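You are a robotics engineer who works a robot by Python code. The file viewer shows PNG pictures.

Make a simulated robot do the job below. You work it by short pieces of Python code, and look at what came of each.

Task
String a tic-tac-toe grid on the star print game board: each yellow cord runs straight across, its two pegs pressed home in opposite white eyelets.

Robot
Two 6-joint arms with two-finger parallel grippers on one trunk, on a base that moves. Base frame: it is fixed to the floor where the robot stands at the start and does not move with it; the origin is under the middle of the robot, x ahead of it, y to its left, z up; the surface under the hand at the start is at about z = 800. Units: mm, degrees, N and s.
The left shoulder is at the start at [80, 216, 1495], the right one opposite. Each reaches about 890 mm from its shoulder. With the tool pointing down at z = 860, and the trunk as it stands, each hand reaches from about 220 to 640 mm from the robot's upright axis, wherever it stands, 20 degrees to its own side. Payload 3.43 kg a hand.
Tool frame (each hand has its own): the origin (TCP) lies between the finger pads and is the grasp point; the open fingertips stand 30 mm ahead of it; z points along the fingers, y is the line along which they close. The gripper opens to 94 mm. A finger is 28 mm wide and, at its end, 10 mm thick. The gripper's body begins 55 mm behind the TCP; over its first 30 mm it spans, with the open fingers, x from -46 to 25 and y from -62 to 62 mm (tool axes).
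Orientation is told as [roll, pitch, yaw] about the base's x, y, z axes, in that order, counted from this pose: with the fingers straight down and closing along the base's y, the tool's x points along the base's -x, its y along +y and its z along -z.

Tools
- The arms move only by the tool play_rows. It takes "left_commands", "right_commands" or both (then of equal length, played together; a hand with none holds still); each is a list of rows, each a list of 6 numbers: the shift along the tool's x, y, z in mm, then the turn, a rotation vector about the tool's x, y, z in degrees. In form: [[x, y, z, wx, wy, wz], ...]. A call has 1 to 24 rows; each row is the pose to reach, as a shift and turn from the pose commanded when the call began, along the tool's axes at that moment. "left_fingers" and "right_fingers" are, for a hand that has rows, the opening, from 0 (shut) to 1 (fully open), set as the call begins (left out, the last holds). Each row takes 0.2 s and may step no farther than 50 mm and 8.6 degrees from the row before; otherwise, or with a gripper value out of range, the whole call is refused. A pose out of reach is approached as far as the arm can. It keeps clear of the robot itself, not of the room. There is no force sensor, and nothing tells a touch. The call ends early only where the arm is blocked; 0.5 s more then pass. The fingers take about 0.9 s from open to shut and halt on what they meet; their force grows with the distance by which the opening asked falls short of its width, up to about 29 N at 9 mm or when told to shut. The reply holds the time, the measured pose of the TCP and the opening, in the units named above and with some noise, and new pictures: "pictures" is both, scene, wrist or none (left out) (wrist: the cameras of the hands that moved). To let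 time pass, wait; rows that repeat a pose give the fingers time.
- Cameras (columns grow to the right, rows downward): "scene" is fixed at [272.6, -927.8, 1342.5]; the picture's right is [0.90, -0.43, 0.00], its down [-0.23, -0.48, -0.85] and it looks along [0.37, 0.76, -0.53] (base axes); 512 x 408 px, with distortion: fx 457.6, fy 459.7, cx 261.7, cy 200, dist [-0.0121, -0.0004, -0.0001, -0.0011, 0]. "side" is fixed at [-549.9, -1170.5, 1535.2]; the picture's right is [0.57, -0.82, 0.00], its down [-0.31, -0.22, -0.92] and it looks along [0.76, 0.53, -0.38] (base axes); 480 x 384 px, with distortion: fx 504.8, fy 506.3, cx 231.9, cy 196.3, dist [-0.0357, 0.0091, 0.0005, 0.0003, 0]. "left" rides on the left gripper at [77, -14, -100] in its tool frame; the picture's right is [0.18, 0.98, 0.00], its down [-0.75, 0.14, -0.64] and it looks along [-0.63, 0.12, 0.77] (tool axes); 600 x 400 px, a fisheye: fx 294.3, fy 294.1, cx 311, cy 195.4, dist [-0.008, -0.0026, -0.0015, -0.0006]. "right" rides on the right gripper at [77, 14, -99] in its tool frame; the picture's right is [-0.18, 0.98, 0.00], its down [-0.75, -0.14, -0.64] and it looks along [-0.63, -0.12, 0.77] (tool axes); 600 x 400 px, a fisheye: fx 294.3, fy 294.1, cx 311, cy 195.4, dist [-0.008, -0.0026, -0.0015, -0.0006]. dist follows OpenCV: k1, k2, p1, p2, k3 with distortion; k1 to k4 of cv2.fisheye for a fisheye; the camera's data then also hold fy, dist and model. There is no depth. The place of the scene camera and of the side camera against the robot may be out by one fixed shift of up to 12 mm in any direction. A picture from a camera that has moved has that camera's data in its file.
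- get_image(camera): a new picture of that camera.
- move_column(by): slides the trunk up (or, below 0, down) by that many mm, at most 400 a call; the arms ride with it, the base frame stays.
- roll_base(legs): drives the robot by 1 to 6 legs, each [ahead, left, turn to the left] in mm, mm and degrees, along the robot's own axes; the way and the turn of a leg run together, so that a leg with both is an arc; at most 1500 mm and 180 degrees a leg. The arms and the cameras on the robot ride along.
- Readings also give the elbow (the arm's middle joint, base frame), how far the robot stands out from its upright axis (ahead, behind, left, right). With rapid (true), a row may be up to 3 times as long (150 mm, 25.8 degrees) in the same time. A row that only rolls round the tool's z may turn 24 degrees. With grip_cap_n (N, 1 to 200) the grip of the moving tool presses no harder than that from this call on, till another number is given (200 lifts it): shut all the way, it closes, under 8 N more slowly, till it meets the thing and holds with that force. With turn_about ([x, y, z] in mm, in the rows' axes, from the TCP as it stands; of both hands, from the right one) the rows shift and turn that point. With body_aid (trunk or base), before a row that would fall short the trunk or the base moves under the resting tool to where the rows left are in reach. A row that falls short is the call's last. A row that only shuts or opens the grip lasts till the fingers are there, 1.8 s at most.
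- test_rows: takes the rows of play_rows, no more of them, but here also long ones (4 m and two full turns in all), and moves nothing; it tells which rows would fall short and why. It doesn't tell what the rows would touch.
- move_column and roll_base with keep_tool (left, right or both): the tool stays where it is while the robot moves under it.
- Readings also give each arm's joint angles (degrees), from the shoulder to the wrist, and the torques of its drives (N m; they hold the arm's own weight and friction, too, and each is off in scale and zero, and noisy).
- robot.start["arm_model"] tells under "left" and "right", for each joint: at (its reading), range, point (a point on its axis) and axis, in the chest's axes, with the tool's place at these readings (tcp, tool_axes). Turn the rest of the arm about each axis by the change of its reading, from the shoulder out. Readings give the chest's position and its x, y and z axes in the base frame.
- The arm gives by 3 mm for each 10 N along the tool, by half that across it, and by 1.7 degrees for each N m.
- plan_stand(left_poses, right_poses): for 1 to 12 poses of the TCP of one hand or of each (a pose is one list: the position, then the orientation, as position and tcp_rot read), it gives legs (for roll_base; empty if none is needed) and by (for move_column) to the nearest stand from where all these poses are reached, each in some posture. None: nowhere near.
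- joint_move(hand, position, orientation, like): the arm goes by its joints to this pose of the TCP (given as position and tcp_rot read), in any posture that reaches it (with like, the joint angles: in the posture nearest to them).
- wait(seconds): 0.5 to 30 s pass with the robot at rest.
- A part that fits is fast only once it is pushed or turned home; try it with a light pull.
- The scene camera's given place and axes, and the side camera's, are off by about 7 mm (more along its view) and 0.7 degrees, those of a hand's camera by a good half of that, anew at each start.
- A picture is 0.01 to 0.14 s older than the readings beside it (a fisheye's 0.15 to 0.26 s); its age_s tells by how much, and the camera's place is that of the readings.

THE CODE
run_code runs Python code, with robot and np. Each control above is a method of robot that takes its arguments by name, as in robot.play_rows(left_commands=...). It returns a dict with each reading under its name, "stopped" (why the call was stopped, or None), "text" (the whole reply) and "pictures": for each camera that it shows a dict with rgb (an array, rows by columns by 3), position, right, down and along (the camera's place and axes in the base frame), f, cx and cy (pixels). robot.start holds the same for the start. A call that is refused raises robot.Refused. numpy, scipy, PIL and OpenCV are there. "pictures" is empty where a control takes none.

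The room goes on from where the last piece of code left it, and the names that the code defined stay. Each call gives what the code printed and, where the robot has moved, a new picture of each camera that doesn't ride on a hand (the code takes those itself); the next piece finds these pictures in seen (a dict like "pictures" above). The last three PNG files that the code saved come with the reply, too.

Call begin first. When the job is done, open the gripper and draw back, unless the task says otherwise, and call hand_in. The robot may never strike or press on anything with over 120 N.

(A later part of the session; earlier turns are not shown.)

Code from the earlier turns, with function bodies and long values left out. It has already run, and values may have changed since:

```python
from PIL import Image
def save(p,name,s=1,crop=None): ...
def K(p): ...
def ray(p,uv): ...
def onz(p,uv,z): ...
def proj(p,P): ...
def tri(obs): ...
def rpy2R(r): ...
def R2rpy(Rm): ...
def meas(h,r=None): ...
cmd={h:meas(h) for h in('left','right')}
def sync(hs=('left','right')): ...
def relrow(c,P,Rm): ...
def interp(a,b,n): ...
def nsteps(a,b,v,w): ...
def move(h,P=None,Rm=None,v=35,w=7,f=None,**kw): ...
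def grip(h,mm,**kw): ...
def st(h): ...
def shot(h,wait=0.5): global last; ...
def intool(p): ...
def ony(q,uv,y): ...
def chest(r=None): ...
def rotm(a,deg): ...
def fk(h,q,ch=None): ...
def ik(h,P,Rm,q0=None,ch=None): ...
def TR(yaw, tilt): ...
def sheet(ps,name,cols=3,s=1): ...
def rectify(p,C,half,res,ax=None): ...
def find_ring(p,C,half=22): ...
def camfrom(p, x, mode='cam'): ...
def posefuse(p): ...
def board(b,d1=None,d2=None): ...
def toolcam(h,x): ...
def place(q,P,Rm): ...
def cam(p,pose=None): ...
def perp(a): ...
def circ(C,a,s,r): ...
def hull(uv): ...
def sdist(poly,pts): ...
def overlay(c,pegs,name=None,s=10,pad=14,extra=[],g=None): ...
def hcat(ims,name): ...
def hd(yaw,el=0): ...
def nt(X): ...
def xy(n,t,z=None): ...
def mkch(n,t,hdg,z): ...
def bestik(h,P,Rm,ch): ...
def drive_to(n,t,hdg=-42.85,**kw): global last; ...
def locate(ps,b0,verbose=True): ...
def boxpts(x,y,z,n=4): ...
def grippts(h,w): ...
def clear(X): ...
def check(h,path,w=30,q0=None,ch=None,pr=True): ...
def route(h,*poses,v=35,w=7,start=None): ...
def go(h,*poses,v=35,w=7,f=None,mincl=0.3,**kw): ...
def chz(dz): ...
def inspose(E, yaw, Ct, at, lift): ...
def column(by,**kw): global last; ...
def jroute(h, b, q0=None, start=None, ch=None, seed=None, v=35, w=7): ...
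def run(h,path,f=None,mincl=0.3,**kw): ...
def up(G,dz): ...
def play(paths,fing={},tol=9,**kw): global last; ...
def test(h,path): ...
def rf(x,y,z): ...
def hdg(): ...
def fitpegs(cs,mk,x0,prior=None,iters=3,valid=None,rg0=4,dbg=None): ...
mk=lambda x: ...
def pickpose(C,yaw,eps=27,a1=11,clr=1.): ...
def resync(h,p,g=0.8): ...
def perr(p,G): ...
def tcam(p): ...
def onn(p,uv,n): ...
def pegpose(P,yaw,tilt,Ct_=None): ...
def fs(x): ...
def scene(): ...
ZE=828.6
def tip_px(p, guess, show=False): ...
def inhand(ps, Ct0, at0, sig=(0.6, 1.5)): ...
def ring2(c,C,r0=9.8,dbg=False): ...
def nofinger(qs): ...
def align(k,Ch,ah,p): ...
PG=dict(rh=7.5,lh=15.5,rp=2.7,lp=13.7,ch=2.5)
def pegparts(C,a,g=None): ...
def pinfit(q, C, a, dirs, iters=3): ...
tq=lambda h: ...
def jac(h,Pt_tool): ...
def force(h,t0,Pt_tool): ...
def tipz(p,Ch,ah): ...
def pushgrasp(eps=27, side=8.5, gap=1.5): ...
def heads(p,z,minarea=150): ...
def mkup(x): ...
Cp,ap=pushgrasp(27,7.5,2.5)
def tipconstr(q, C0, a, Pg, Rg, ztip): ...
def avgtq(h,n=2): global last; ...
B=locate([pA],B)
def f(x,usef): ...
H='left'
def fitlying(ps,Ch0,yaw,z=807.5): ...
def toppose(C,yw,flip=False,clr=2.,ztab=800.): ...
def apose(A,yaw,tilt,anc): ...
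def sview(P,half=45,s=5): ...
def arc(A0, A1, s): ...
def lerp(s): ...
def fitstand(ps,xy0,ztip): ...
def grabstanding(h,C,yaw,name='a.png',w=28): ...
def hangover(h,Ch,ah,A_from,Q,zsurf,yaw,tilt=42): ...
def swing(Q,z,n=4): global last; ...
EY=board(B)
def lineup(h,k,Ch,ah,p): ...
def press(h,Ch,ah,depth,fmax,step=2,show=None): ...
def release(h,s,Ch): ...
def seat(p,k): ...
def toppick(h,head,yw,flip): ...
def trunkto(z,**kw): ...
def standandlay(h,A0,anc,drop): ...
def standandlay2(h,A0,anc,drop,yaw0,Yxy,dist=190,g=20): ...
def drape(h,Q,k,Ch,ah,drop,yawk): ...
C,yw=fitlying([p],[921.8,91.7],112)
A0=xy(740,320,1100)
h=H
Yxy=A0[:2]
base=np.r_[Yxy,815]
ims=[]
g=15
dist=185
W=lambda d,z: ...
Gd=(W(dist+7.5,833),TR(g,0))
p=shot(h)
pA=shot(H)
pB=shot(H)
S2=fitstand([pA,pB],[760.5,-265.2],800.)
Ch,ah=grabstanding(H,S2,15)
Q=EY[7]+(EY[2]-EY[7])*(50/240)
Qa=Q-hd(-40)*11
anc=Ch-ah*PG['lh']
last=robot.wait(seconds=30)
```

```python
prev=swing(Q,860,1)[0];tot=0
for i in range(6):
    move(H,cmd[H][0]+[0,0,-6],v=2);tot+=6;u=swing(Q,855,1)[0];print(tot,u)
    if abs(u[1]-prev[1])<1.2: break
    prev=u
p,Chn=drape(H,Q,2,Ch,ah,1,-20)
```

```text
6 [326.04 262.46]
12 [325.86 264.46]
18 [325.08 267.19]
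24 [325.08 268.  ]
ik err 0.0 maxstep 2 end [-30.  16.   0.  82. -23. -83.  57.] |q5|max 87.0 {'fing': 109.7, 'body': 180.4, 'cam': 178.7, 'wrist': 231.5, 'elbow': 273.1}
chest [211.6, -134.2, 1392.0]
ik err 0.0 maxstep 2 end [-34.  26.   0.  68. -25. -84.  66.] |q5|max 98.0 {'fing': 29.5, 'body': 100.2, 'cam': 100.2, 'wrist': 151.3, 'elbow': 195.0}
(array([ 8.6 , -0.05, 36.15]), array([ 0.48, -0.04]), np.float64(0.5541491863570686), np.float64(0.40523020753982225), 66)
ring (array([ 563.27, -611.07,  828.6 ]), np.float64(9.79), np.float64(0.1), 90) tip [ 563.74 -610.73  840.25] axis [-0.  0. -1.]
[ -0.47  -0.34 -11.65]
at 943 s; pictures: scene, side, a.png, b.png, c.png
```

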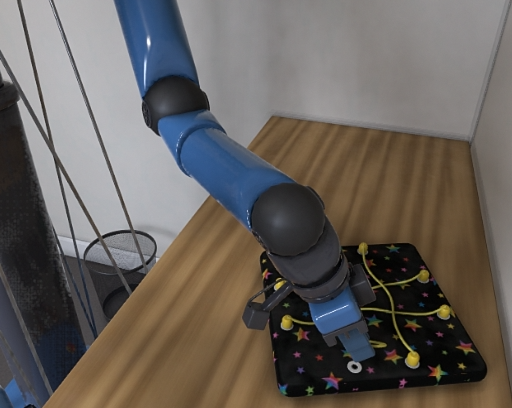

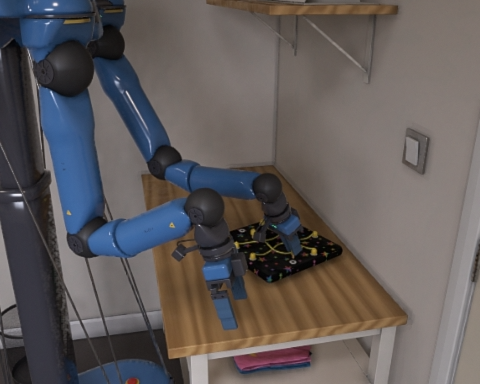

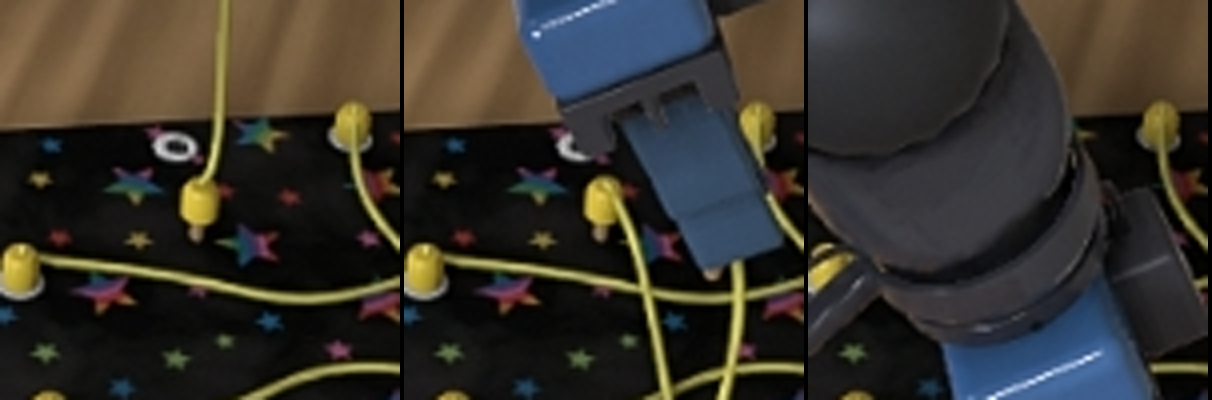

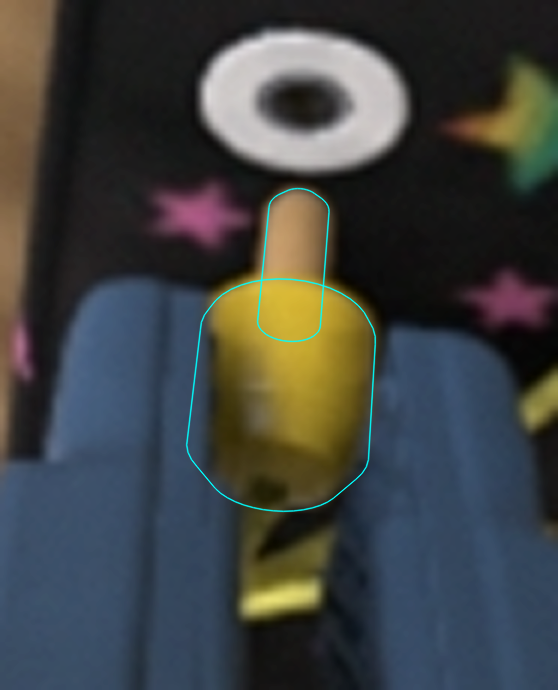

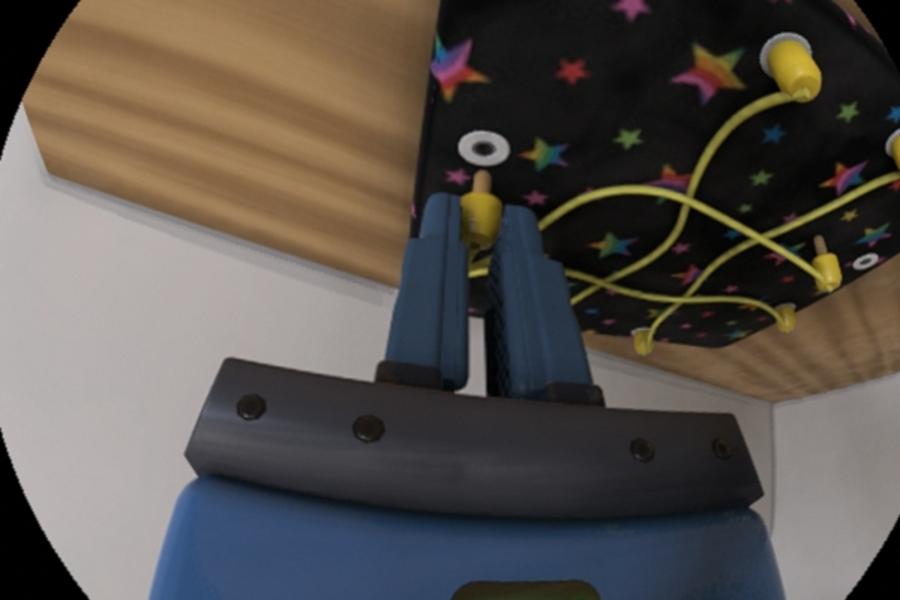

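```python
Ch=Chn;p=lineup(H,2,Ch,ah,p);p,F,s=press(H,Ch,ah,None,11.5,show='a.png')
if s[2]<ZE+1.5 and F[2]>11:
    p=release(H,s,Ch);i1=seat(p,2)
    run(H,route(H,up(cmd[H],35),(np.r_[Q[:2]-hd(-30)[:2]*20,930],TR(-30,15)),v=25),f=30,mincl=15);pA=shot(H);resync(H,pA,.5)
    run(H,route(H,(np.r_[Q[:2]-hd(-105)[:2]*20,920],TR(-105,20)),v=30),mincl=25);pB=shot(H);resync(H,pB,.5)
    print(heads(pA,848),heads(pB,848),Q);sheet([pA,pB],'b.png',2,1.4);Image.fromarray(i1).save('c.png')
```

```text
ring (array([ 563.27, -611.07,  828.6 ]), np.float64(9.79), np.float64(0.1), 90) tip [ 563.74 -610.73  840.25] axis [-0.  0. -1.]
ring (array([ 563.14, -610.7 ,  828.6 ]), np.float64(9.77), np.float64(0.11), 80) tip [ 563.03 -610.31  834.15] axis [-0.  0. -1.]
ring (array([ 562.44, -610.4 ,  828.6 ]), np.float64(9.7), np.float64(0.14), 79) tip [ 563.49 -610.68  830.62] axis [-0.  0. -1.]
left over [-1.05  0.28 -2.02]
sh [ 562.18 -610.88  841.29] cmdz 841.7 F [ 0.3  0.  -0.8] 13.1
sh [ 563.02 -610.17  839.29] cmdz 839.7 F [0.8 0.8 0.9] 13.1
sh [ 562.3  -610.41  838.74] cmdz 837.7 F [0.9 0.5 0.7] 13.1
sh [ 561.63 -610.47  837.19] cmdz 835.7 F [ 0.3 -0.3  0.9] 13.1
sh [ 562.38 -610.4   835.35] cmdz 833.7 F [-1.5  1.8  2.7] 13.1
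sh [ 562.66 -611.58  833.48] cmdz 831.7 F [-0.6  1.5  3.6] 13.1
sh [ 562.08 -611.83  833.54] cmdz 829.7 F [0.1 1.5 6.1] 13.1
sh [ 562.91 -611.18  830.84] cmdz 827.7 F [1.  0.2 3.5] 13.1
sh [ 562.8  -610.6   828.96] cmdz 825.7 F [0.5 0.7 4.3] 13.1
sh [ 563.2  -610.52  828.71] cmdz 823.7 F [0.9 2.2 9.2] 13.1
sh [ 563.81 -610.61  828.36] cmdz 821.7 F [ 1.2  3.4 13.5] 13.1
peg 2 ring [ 563.66 -611.23] 57 height 0.15 0.88 87
ik err 0.0 maxstep 6 end [ -16.    3.    0.  112.   -9. -102.   35.] |q5|max 102.0 {'fing': 49.1, 'body': 119.9, 'cam': 119.4, 'wrist': 171.0, 'elbow': 177.5}
ik err 0.0 maxstep 8 end [  0.   2.   0. 109.  16. -99. -49.] |q5|max 102.0 {'fing': 59.7, 'body': 135.8, 'cam': 151.1, 'wrist': 187.9, 'elbow': 256.1}
[(array([ 515.19, -498.97,  848.  ]), np.int32(356)), (array([ 558.56, -594.76,  848.  ]), np.int32(257)), (array([ 634.37, -446.52,  848.  ]), np.int32(306))] [(array([ 713.6 , -402.62,  848.  ]), np.int32(472)), (array([ 550.99, -421.63,  848.  ]), np.int32(352)), (array([ 642.81, -438.54,  848.  ]), np.int32(470)), (array([ 525.04, -491.81,  848.  ]), np.int32(217)), (array([ 757.66, -498.02,  848.  ]), np.int32(198))] [ 629.18 -432.58  828.6 ]
at 970 s; pictures: scene, side, a.png, b.png, c.png
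```

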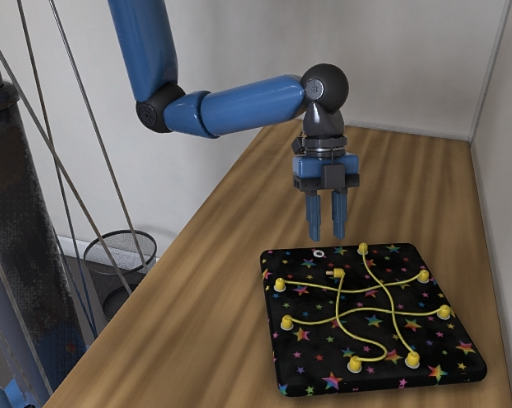

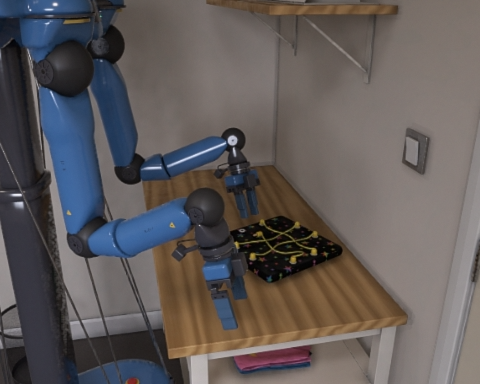

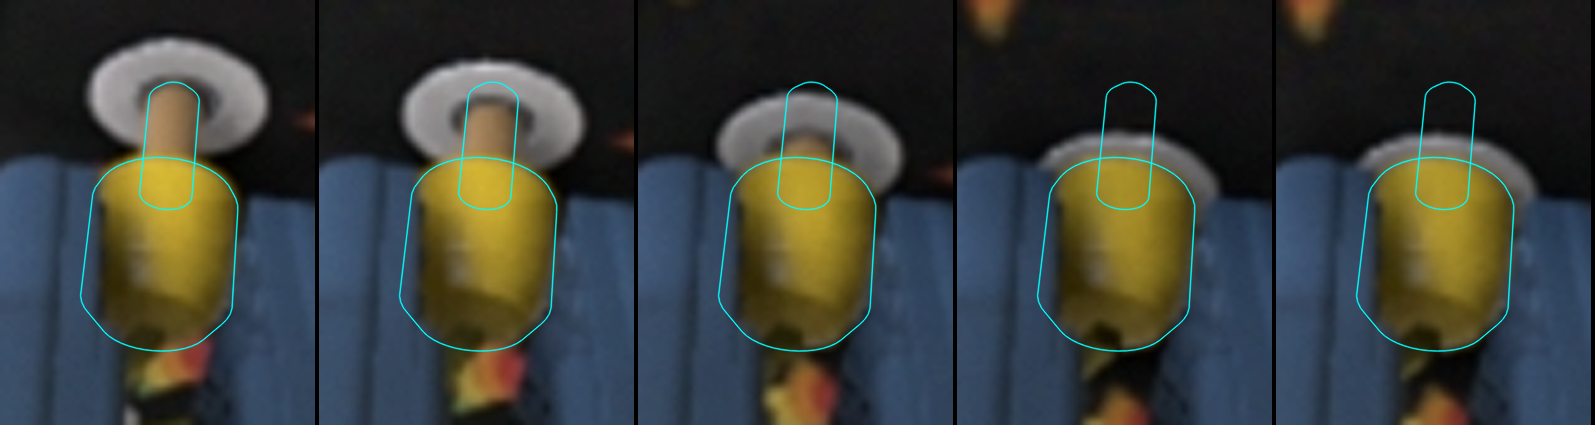

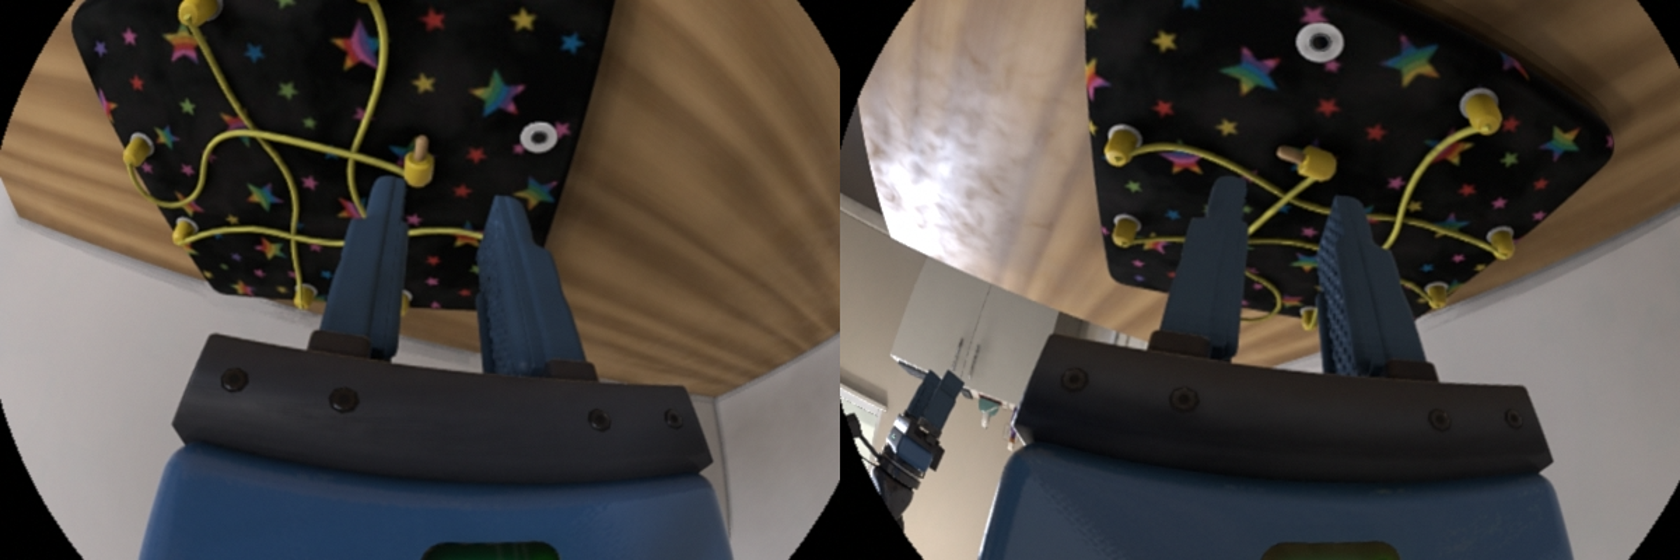

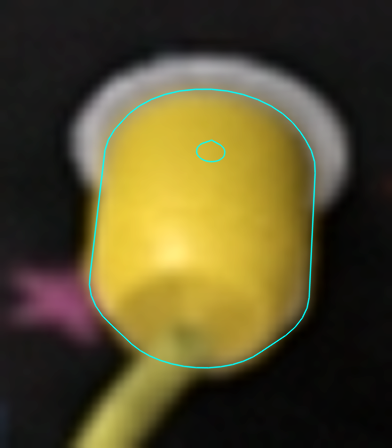

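```python
ZB=827.3
run(H,route(H,(np.array([640,-450,905.]),TR(-20,0)),v=30),f=60,mincl=25);pC=shot(H);resync(H,pC,.5)
hh=heads(pC,ZB+7.5);print(hh)
X0=min(hh,key=lambda a:np.linalg.norm(a[0][:2]-[641,-448]))[0]
C,yw=fitlying([pC,pB],X0,165,ZB+7.5)
overlay(cam(pC),[(C,hd(yw))],'a.png',pad=60,s=5)
def topview(p,name,z=831,half=150,res=.35):
    im,P,uv=rectify(cam(p),np.r_[B[:2],z],half,res,(hd(B[3]),hd(B[3]-90)));Image.fromarray(im).save(name)
topview(pC,'b.png')
def bxy(x,y,z=0): return np.r_[B[:2]+hd(B[3])[:2]*x+hd(B[3]+90)[:2]*y,z]
def tob(X): return (np.atleast_2d(X)-B[:3])@rotm([0,0,1],B[3])
print(tob(C))
for g in(10,20,30):
  for eps in(27,32):
    G,_,_=pickpose(bxy(-10,80,ZB+7.5),g,eps=eps,a1=10);q,e=ik(H,*G,[-30,10,0,70,55,-90,-70]);q2,e2=ik(H,*up(G,30),q);print(g,eps,round(e),round(e2),q.round(),q2[5].round())
```

```text
ik err 0.0 maxstep 7 end [ -10.   14.    0.   93.    0. -107.   42.] |q5|max 107.0 {'fing': 47.6, 'body': 130.8, 'cam': 151.4, 'wrist': 182.3, 'elbow': 173.3}
[(array([ 562.92, -612.51,  834.8 ]), np.int32(390)), (array([ 644.91, -451.05,  834.8 ]), np.int32(523)), (array([ 636.53, -639.65,  834.8 ]), np.int32(214))]
lying [ 636.28 -446.65  151.51] 1.13 167
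[[-28.44  59.2    6.45]]
10 27 0 0 [-35.  10.   0.  69. -62. -91. -77.] -94.0
10 32 0 0 [-34.   9.   0.  74. -58. -91. -81.] -94.0
20 27 0 0 [-34.  17.   0.  59. -60. -98. -71.] -101.0
20 32 0 0 [-33.  16.   0.  65. -56. -97. -74.] -101.0
30 27 0 0 [ -33.   25.    0.   47.  -56. -102.  -63.] -106.0
30 32 0 0 [ -31.   22.    0.   55.  -53. -102.  -66.] -106.0
at 974 s; pictures: scene, side, a.png, b.png
```

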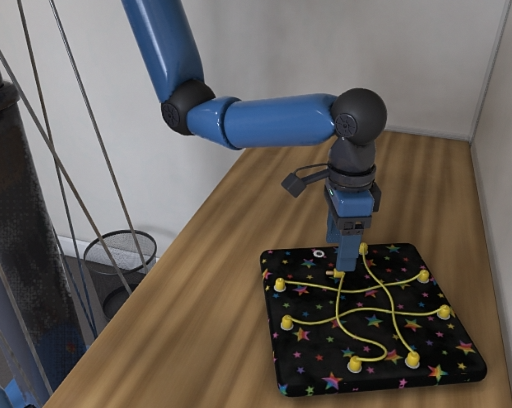

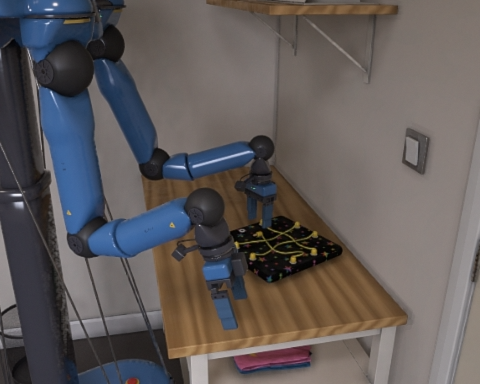

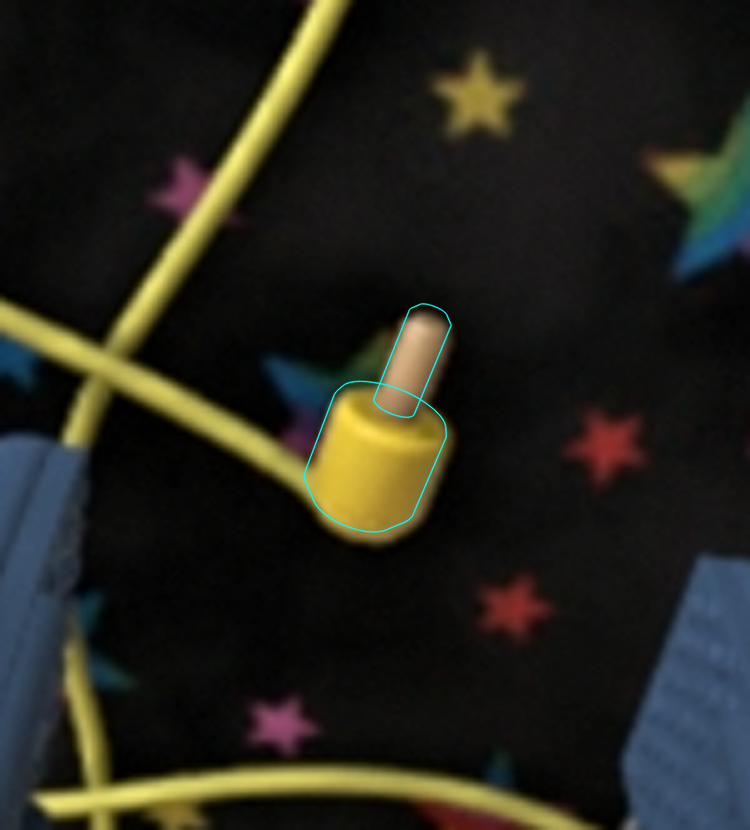

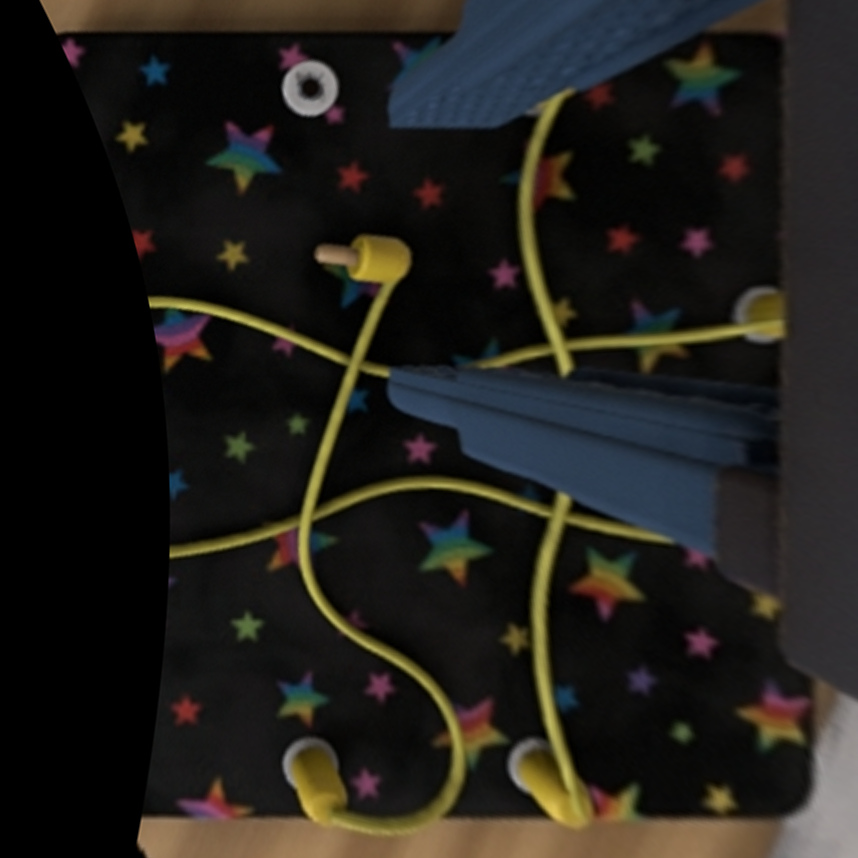

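```python
C=np.array([637.3,-447.1,ZB+7.5]);yw=156
Rm=TR(yw-180,0);G=(np.r_[(C+hd(yw)*16.5)[:2],ZB+2.5+30],Rm);Ctool=Rm.T@(C-G[0])
Cn=bxy(-5,112,ZB+7.5);g=35;Rn=TR(g-180,0);Gn=(Cn-Rn@Ctool+[0,0,.3],Rn)
GG,_,_=pickpose(Cn,g,eps=32,a1=10);q,e=ik(H,*GG,[-30,10,0,70,55,-90,-70]);print(q,e,ik(H,*up(GG,30),q),test(H,[up(GG,30),GG]))
run(H,route(H,up(G,22),v=10),f=13,mincl=10);p=shot(H);resync(H,p,.6)
overlay(cam(p),[(C,hd(yw))],'a.png',pad=45,s=6,extra=[boxpts((-14,14),(s*7.75,s*17.75),(30,30),2)[[0,2,6,4]]@G[1].T+G[0] for s in(1,-1)])
```

```text
[ -28.11   20.33    0.     57.99  -52.38 -104.19  -66.17] 0.005142738892949597 (array([ -28.11,   18.71,    0.  ,   66.  ,  -53.86, -108.03,  -71.49]), np.float64(0.005142738892951272)) left hand would fall short: row 1 (row 1: joint 5 at its end (1 is at the shoulder); short by 29.0 mm and 104.0 degrees; another posture of the arm reaches the last pose; with body_aid the robot looks for a place from which the rows are in reach)
ik err 0.0 maxstep 1 end [ -11.   11.    0.   93.    0. -104.   39.] |q5|max 108.0 {'fing': 24.4, 'body': 109.4, 'cam': 138.8, 'wrist': 159.1, 'elbow': 178.5}
at 976 s; pictures: scene, side, a.png
```

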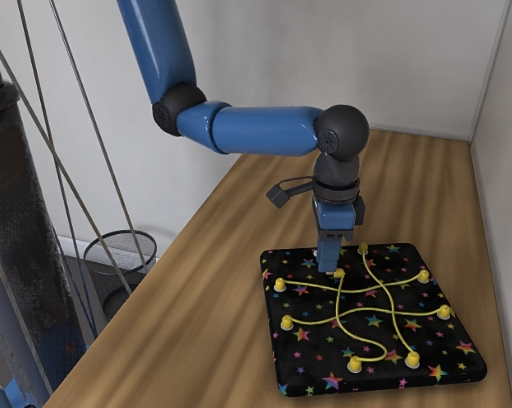

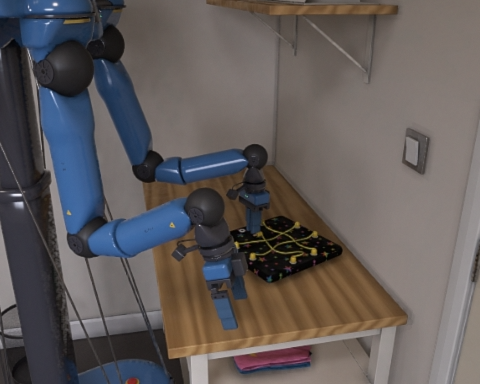

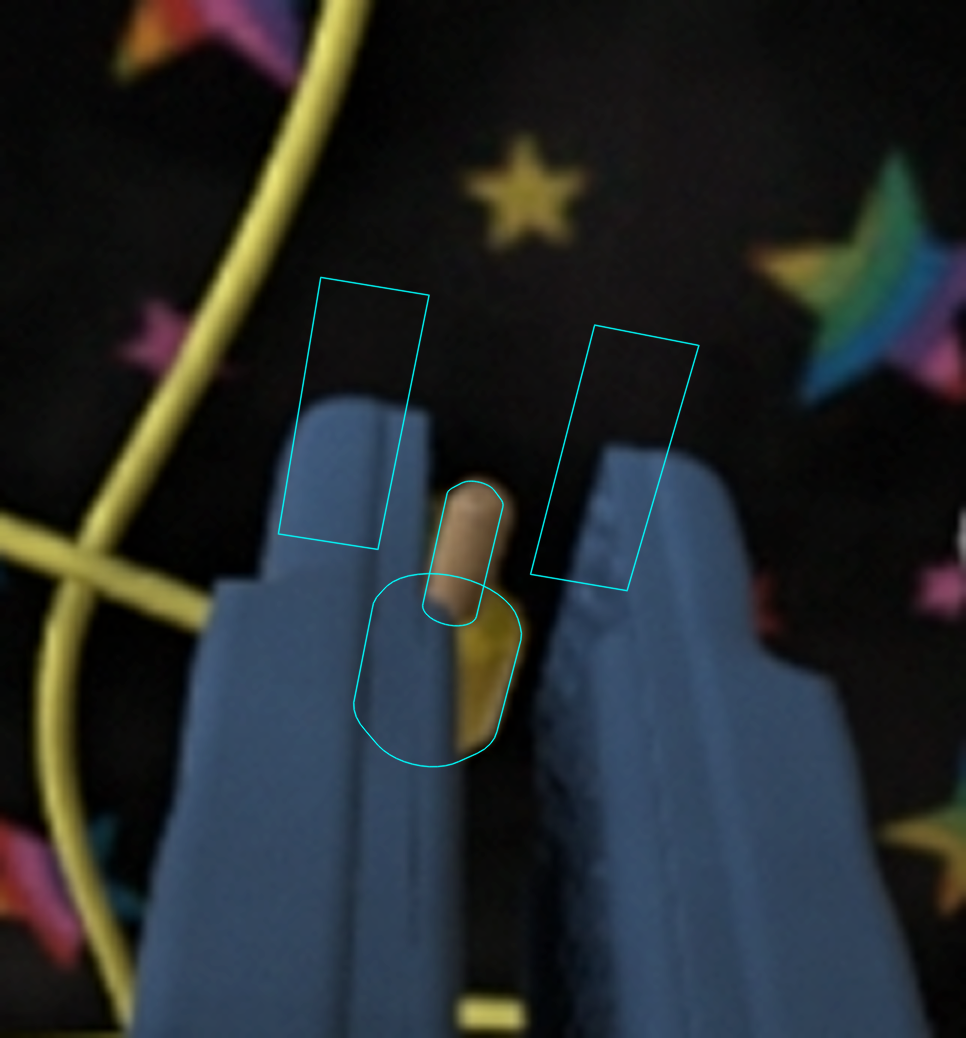

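```python
move(H,*up(G,6),v=5);move(H,*G,v=2);grip(H,0,grip_cap_n=15);print(last['left_width'])
ancp=Ctool-G[1].T@hd(yw)*PG['lh']
Aa=G[0]+G[1]@ancp;Ab=Gn[0]+Gn[1]@ancp
path=route(H,up(G,18),*[apose(Aa+(Ab-Aa)*s+[0,0,18],-24-121*s,0,ancp) for s in(.25,.5,.75,1)],v=5,w=5)
run(H,path);p=shot(H);resync(H,p,.6);print(last['left_width'])
i1=overlay(tcam(p),[(Ctool,G[1].T@hd(yw))],pad=45,s=5)
move(H,*up(Gn,4),v=4);move(H,*Gn,v=2);grip(H,13,grip_cap_n=200);move(H,*up(Gn,45),v=6);grip(H,40)
pC=shot(H);resync(H,pC,.5);hcat([i1,overlay(cam(pC),[(Cn,hd(g))],pad=45,s=5)],'a.png');save(pC,'b.png',1.5)
```

```text
4.4
ik err 0.0 maxstep 5 end [  -0.   11.    0.   93.    0. -104.  -93.] |q5|max 105.0 {'fing': 6.9, 'body': 91.9, 'cam': 121.3, 'wrist': 141.6, 'elbow': 173.8}
4.9
at 993 s; pictures: scene, side, a.png, b.png
```

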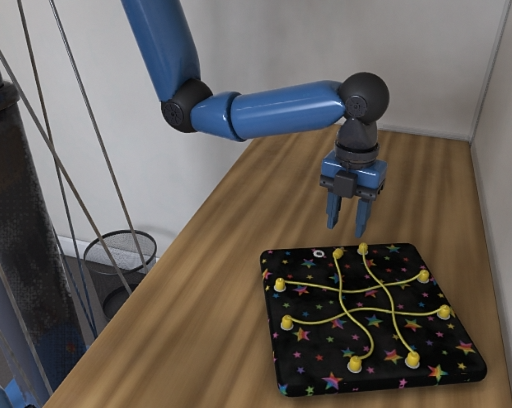

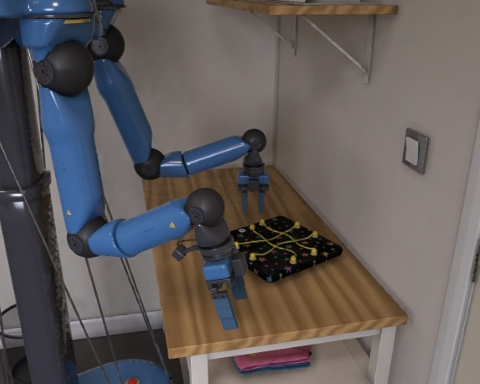

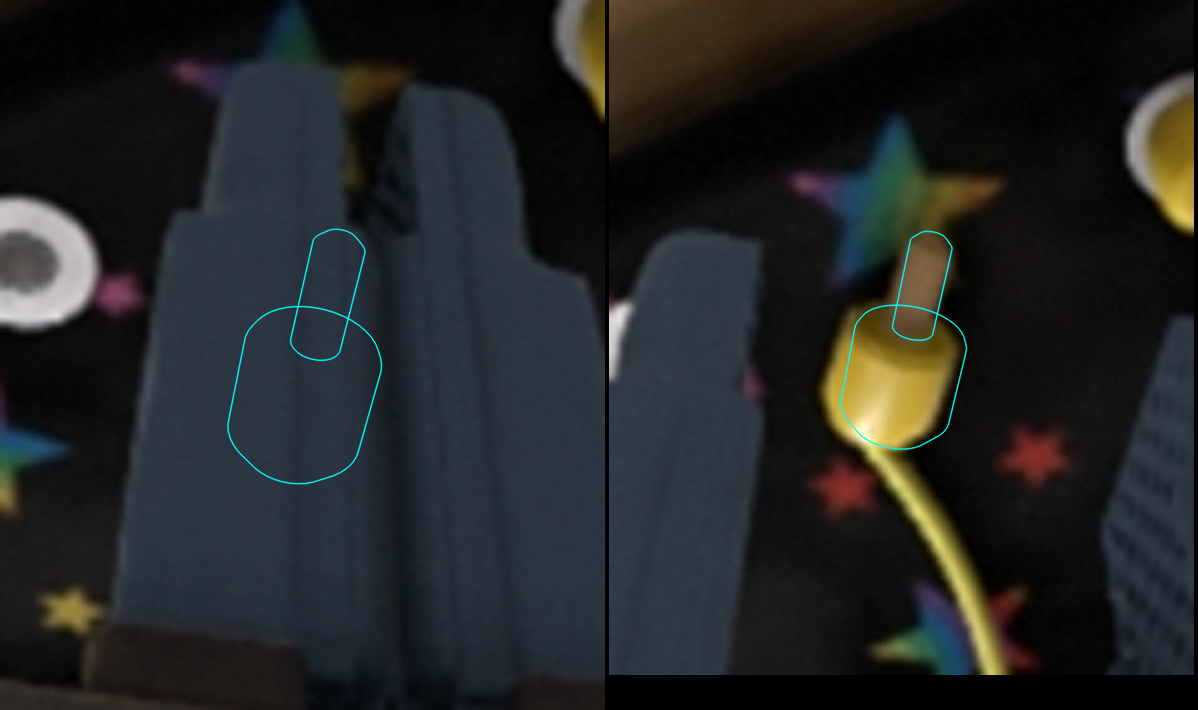

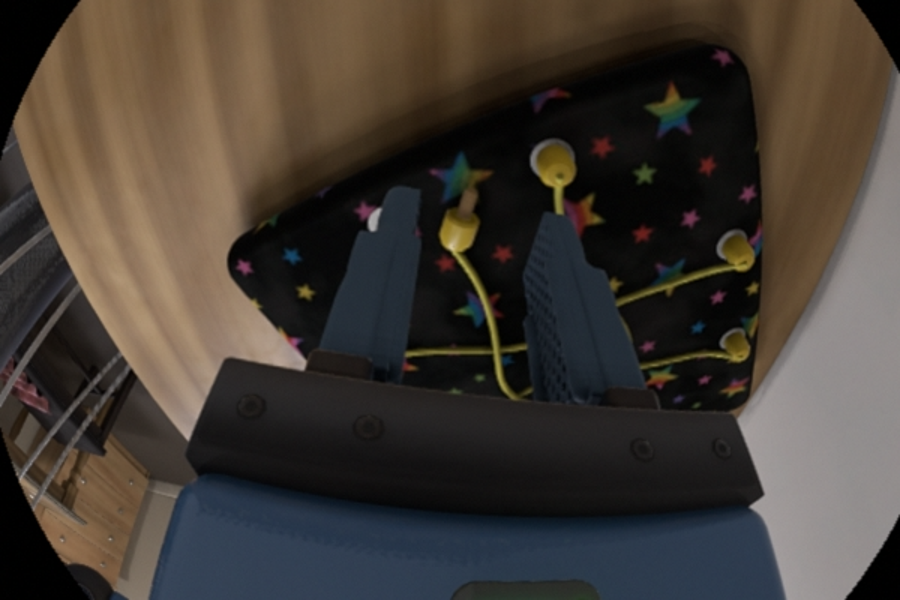

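```python
C,yw=fitlying([pC],Cn-hd(28)*7.7+[-.5,1,0],28,ZB+7.5)
EPS=30
G1,Ct,at=pickpose(C,yw,eps=EPS,a1=9.5,clr=1.)
mid=(C+[-15,-8,75],TR(yw-180,-30))
run(H,route(H,mid,up(G1,45),up(G1,25),v=15,w=6),f=22,mincl=20);p=shot(H);resync(H,p,.6);st(H)
C2_,yw2=fitlying([p],C-hd(yw)*7.7,yw,ZB+7.5);C,yw=fitlying([p,pC],C-hd(yw)*7.7,yw,ZB+7.5)
hcat([overlay(cam(q),[(C,hd(yw))],pad=40,s=6) for q in(pC,p)],'a.png');save(p,'b.png',1.5)
G1,Ct,at=pickpose(C,yw,eps=EPS,a1=9.5,clr=1.)
for k,X in grippts(H,22).items():
    Wp=X@G1[1].T+G1[0]
    print(k,[round(float(np.hypot(np.maximum(np.linalg.norm(Wp[:,:2]-EY[j][:2],axis=1)-8,0),np.maximum(Wp[:,2]-846,0)).min()),1) for j in range(7)])
```

```text
lying [ 675.58 -404.33   28.85] 1.03 95
ik err 0.0 maxstep 6 end [ -30.   16.    0.   68.  -57. -105.  -74.] |q5|max 108.0 {'fing': 25.9, 'body': 40.7, 'cam': 157.6, 'wrist': 83.9, 'elbow': 177.9}
left [ 651.3 -416.   880.6] [  -0.3   59.8 -151.2] err [0.9  1.14 0.  ] [0.01 0.11 0.1 ] w 21.9 q [ -29.6   15.     0.    69.3  -56.7 -104.7  -74.4] t 996.0
lying [ 676.48 -402.68   27.16] 1.0 73
lying [ 676.06 -403.36   26.75] 1.1 149
fing [47.2, 101.6, 146.0, 165.9, 158.6, 114.9, 25.4]
body [8.6, 35.7, 76.0, 123.8, 140.7, 131.0, 109.3]
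cam [120.5, 149.8, 202.0, 226.1, 227.8, 206.7, 157.4]
wrist [51.5, 43.9, 112.7, 158.6, 198.6, 199.7, 161.3]
at 996 s; pictures: scene, side, a.png, b.png
```

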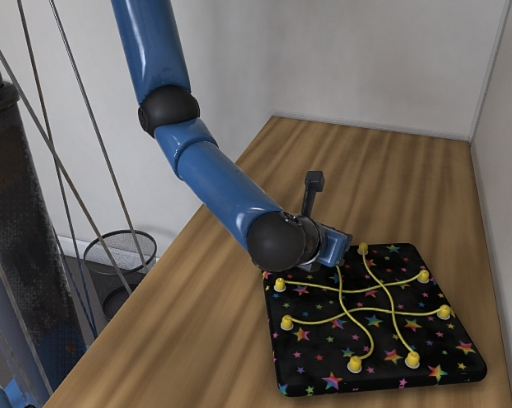

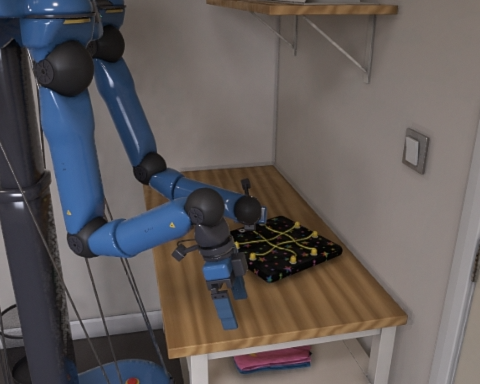

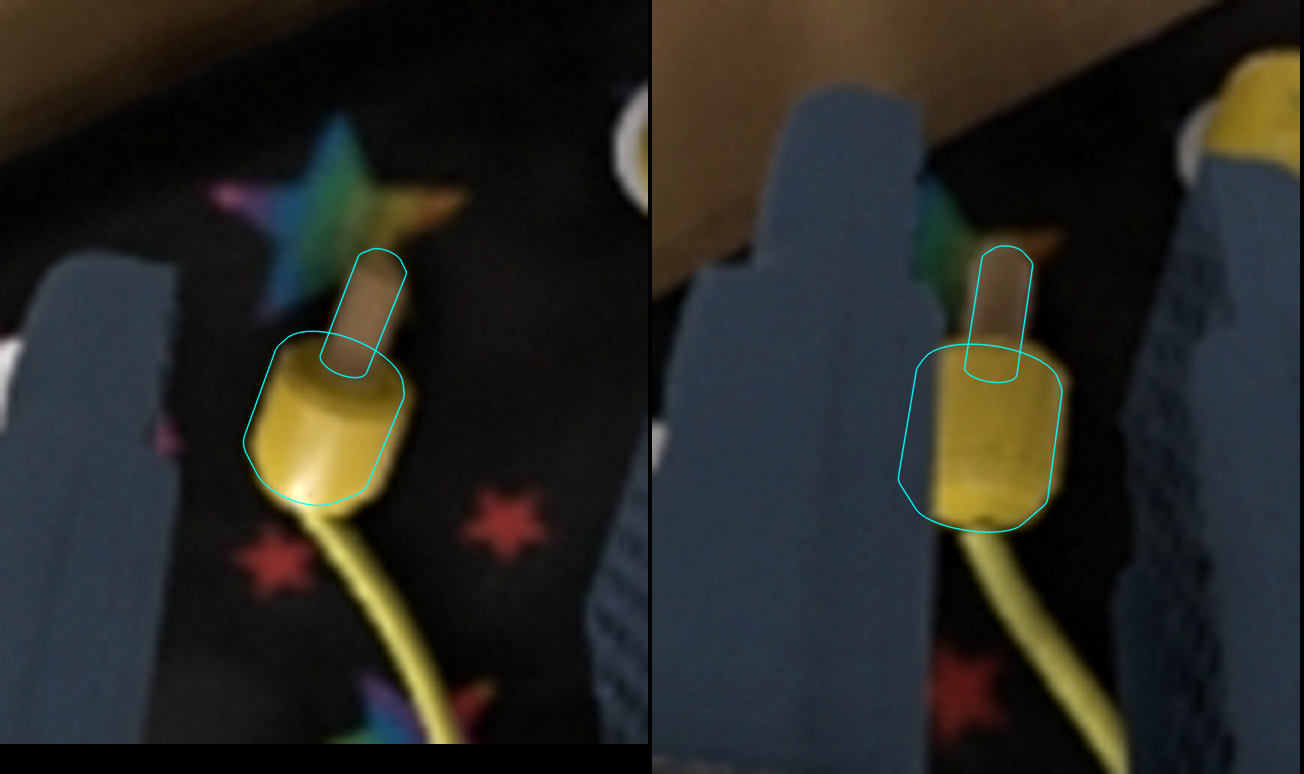

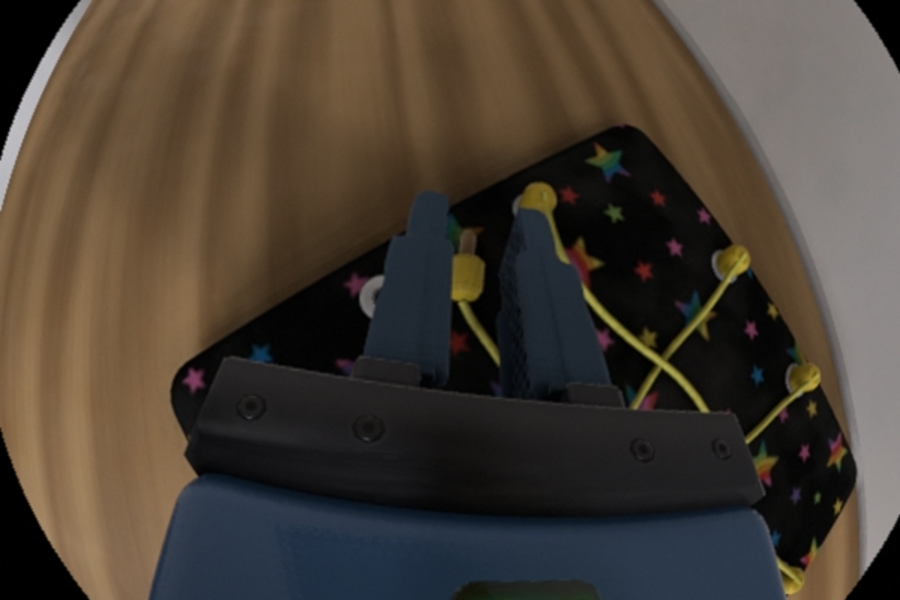

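```python
move(H,*up(G1,10),v=5);p=shot(H);resync(H,p,.5);t0=avgtq(H,1);zs=[]
for dz_ in(4,1.5,0):
    move(H,*up(G1,dz_),v=2);p=shot(H);e=perr(p,up(G1,dz_));zs.append(e[:3]);F=force(H,t0,np.array([-14,0,30.]))[0];print(dz_,e,F.round(1))
    if F[2]>3: break
i1=overlay(cam(p),[(C,hd(yw))],pad=30,s=6)
grip(H,0);pg1=shot(H);print(last['left_width'],perr(pg1,G1),force(H,t0,np.array([-14,0,30.]))[0]);zs.append(perr(pg1,G1)[:3])
i2=overlay(tcam(pg1),[(Ct,at)],pad=30,s=6);hcat([i1,i2],'a.png');print(np.mean(zs,0))
```

```text
4 [ 0.45  0.31 -0.06 -0.12 -0.16 -0.05] [ 0.8  0.4 -0.8]
1.5 [-1.14 -0.24 -1.37 -0.06 -0.14 -0.08] [ 0.8 -0.  -0.6]
0 [ 0.15  0.16  0.57 -0.04 -0.18  0.02] [0.1 0.1 0.5]
13.3 [ 0.01  0.07  0.58 -0.01 -0.18 -0.02] [0.37 0.64 0.3 ]
[-0.13  0.08 -0.07]
at 1003 s; pictures: scene, side, a.png
```

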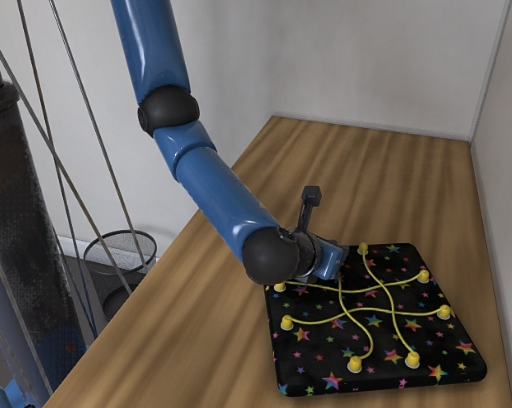

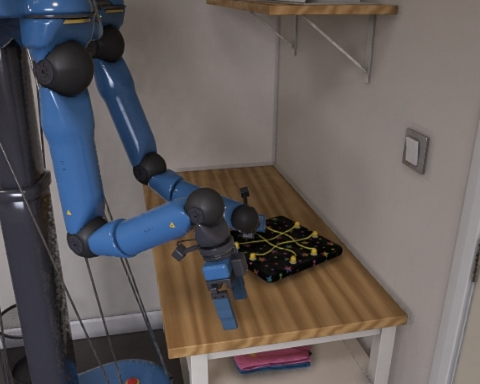

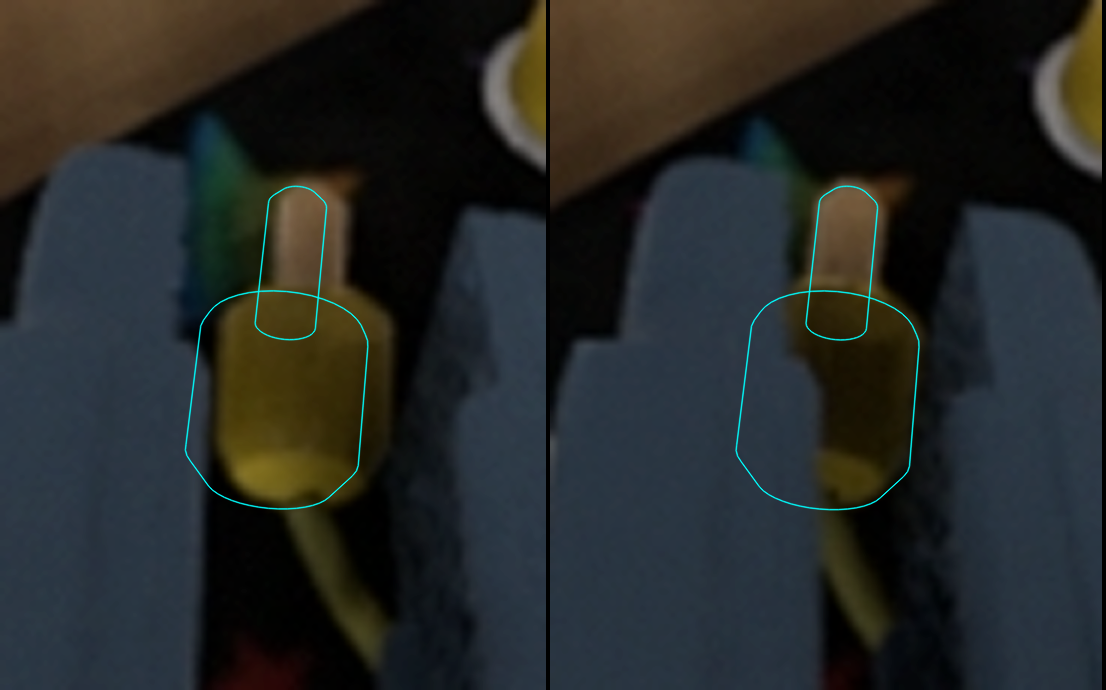

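```python
Ch=Ct+at*.7;ah=at;anc=Ch-ah*PG['lh'];A_=G1[0]+G1[1]@anc
path=route(H,apose(A_+[0,0,28],yw-180,-60,anc),apose(bxy(-20,98,880),-145,-30,anc),apose(bxy(-28,102,885),-128,5,anc),apose(bxy(-34,108,882),-112,30,anc),inspose(EY[7],-112,Ch,ah,PG['lp']+14),v=6,w=4)
run(H,path,mincl=4);p=shot(H);resync(H,p,.6);st(H)
r_=pinfit(tcam(p),Ch,ah,[ah,[0,1,0]]);print(r_);print(align(7,r_[0],ah,p));hcat([overlay(tcam(p),[(c_,ah)],pad=35,s=6) for c_ in(Ch,r_[0])],'b.png')
```

```text
ik err 0.0 maxstep 4 end [ 13.  -3.   0. 106.  29. -93. -69.] |q5|max 110.0 {'fing': 6.5, 'body': 21.3, 'cam': 112.7, 'wrist': 64.5, 'elbow': 173.5}
left [ 655.1 -366.3  885.6] [   0.1  -29.7 -112.1] err [ 0.58  0.02 -0.28] [ 0.14 -0.06 -0.03] w 13.3 q [ 13.6  -3.3   0.  106.4  28.4 -93.3 -69.5] t 1011.6
(array([-3.11,  0.19, 35.87]), array([0.07, 0.19]), np.float64(0.8024215627506522), np.float64(0.6142437158882448), 74)
ring (array([ 645.15, -384.45,  828.6 ]), np.float64(9.76), np.float64(0.12), 75) tip [ 647.36 -385.2   842.69] axis [ 0.  0. -1.]
[ -2.21   0.76 -14.09]
at 1012 s; pictures: scene, side, b.png
```

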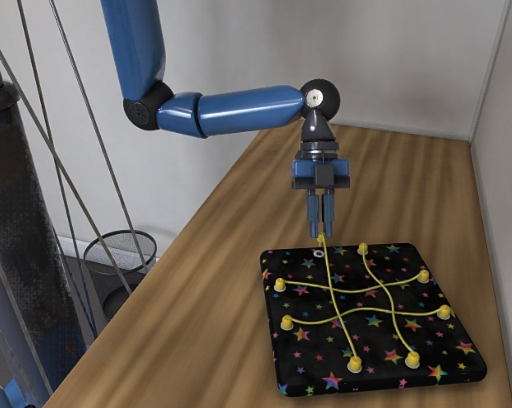

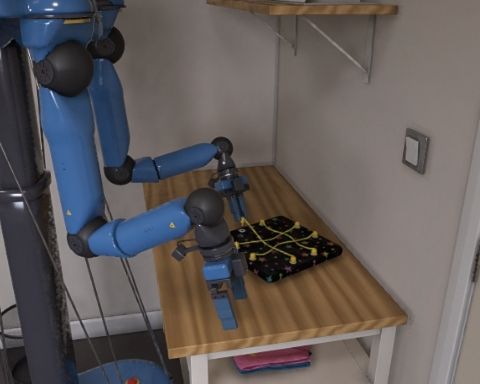

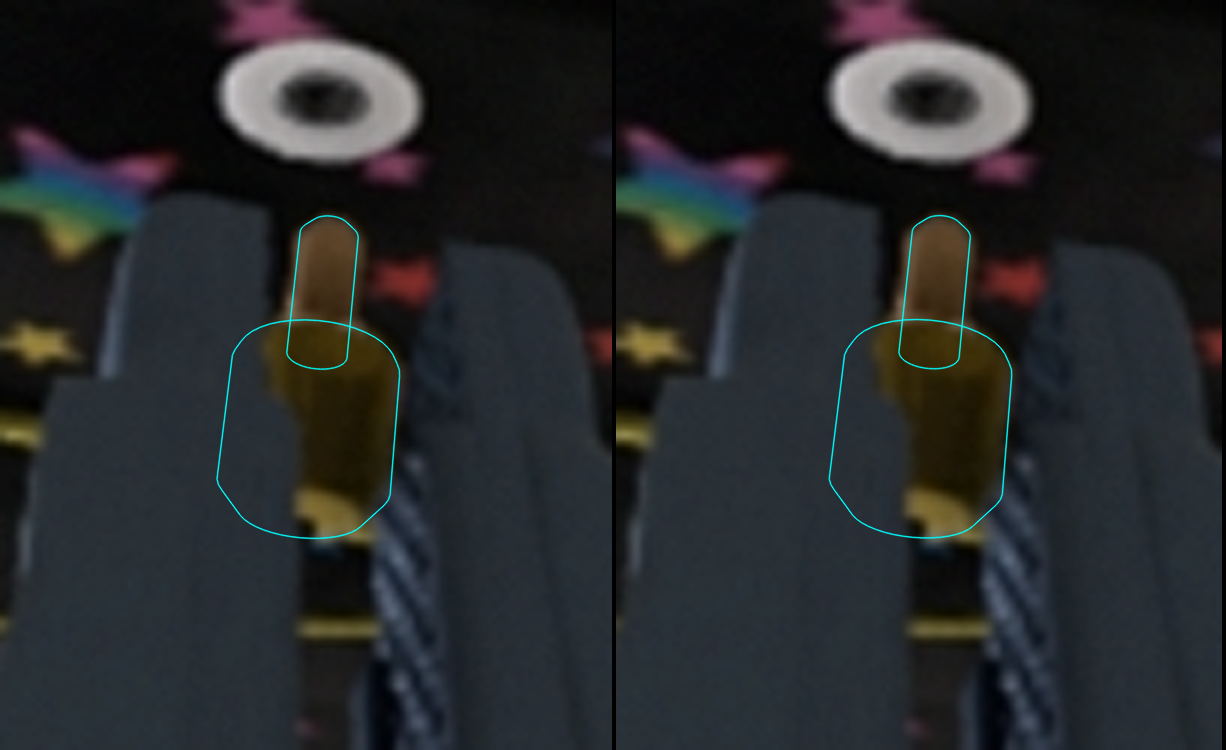

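```python
Ch=r_[0];p=lineup(H,7,Ch,ah,p);p,F,s=press(H,Ch,ah,4.0,8.5,show='a.png')
```

```text
ring (array([ 645.15, -384.45,  828.6 ]), np.float64(9.76), np.float64(0.12), 75) tip [ 647.36 -385.2   842.69] axis [ 0.  0. -1.]
ring (array([ 645.37, -384.31,  828.6 ]), np.float64(9.69), np.float64(0.12), 69) tip [ 644.42 -385.58  832.81] axis [ 0.  0. -1.]
ring (array([ 645.23, -386.13,  828.6 ]), np.float64(9.72), np.float64(0.56), 64) tip [ 645.1  -384.33  831.64] axis [ 0.  0. -1.]
left over [ 0.13 -1.8  -3.04]
sh [ 644.13 -385.81  841.82] cmdz 841.9 F [-0.1 -0.6 -1.2] 13.3
sh [ 645.44 -385.12  840.76] cmdz 839.9 F [-0.1 -0.9  0.7] 13.3
sh [ 645.05 -386.05  838.4 ] cmdz 837.9 F [ 2.  -1.8  1.1] 13.3
sh [ 644.32 -384.87  836.56] cmdz 835.9 F [ 1.5 -4.2  1.4] 13.3
sh [ 645.05 -385.46  834.63] cmdz 833.9 F [ 0.1 -3.6  1.2] 13.3
sh [ 645.6  -385.32  833.37] cmdz 831.9 F [-0.4 -2.7  3.2] 13.3
sh [ 645.33 -386.39  832.03] cmdz 829.9 F [-0.3 -0.3  5.3] 13.3
at 1024 s; pictures: scene, side, a.png
```

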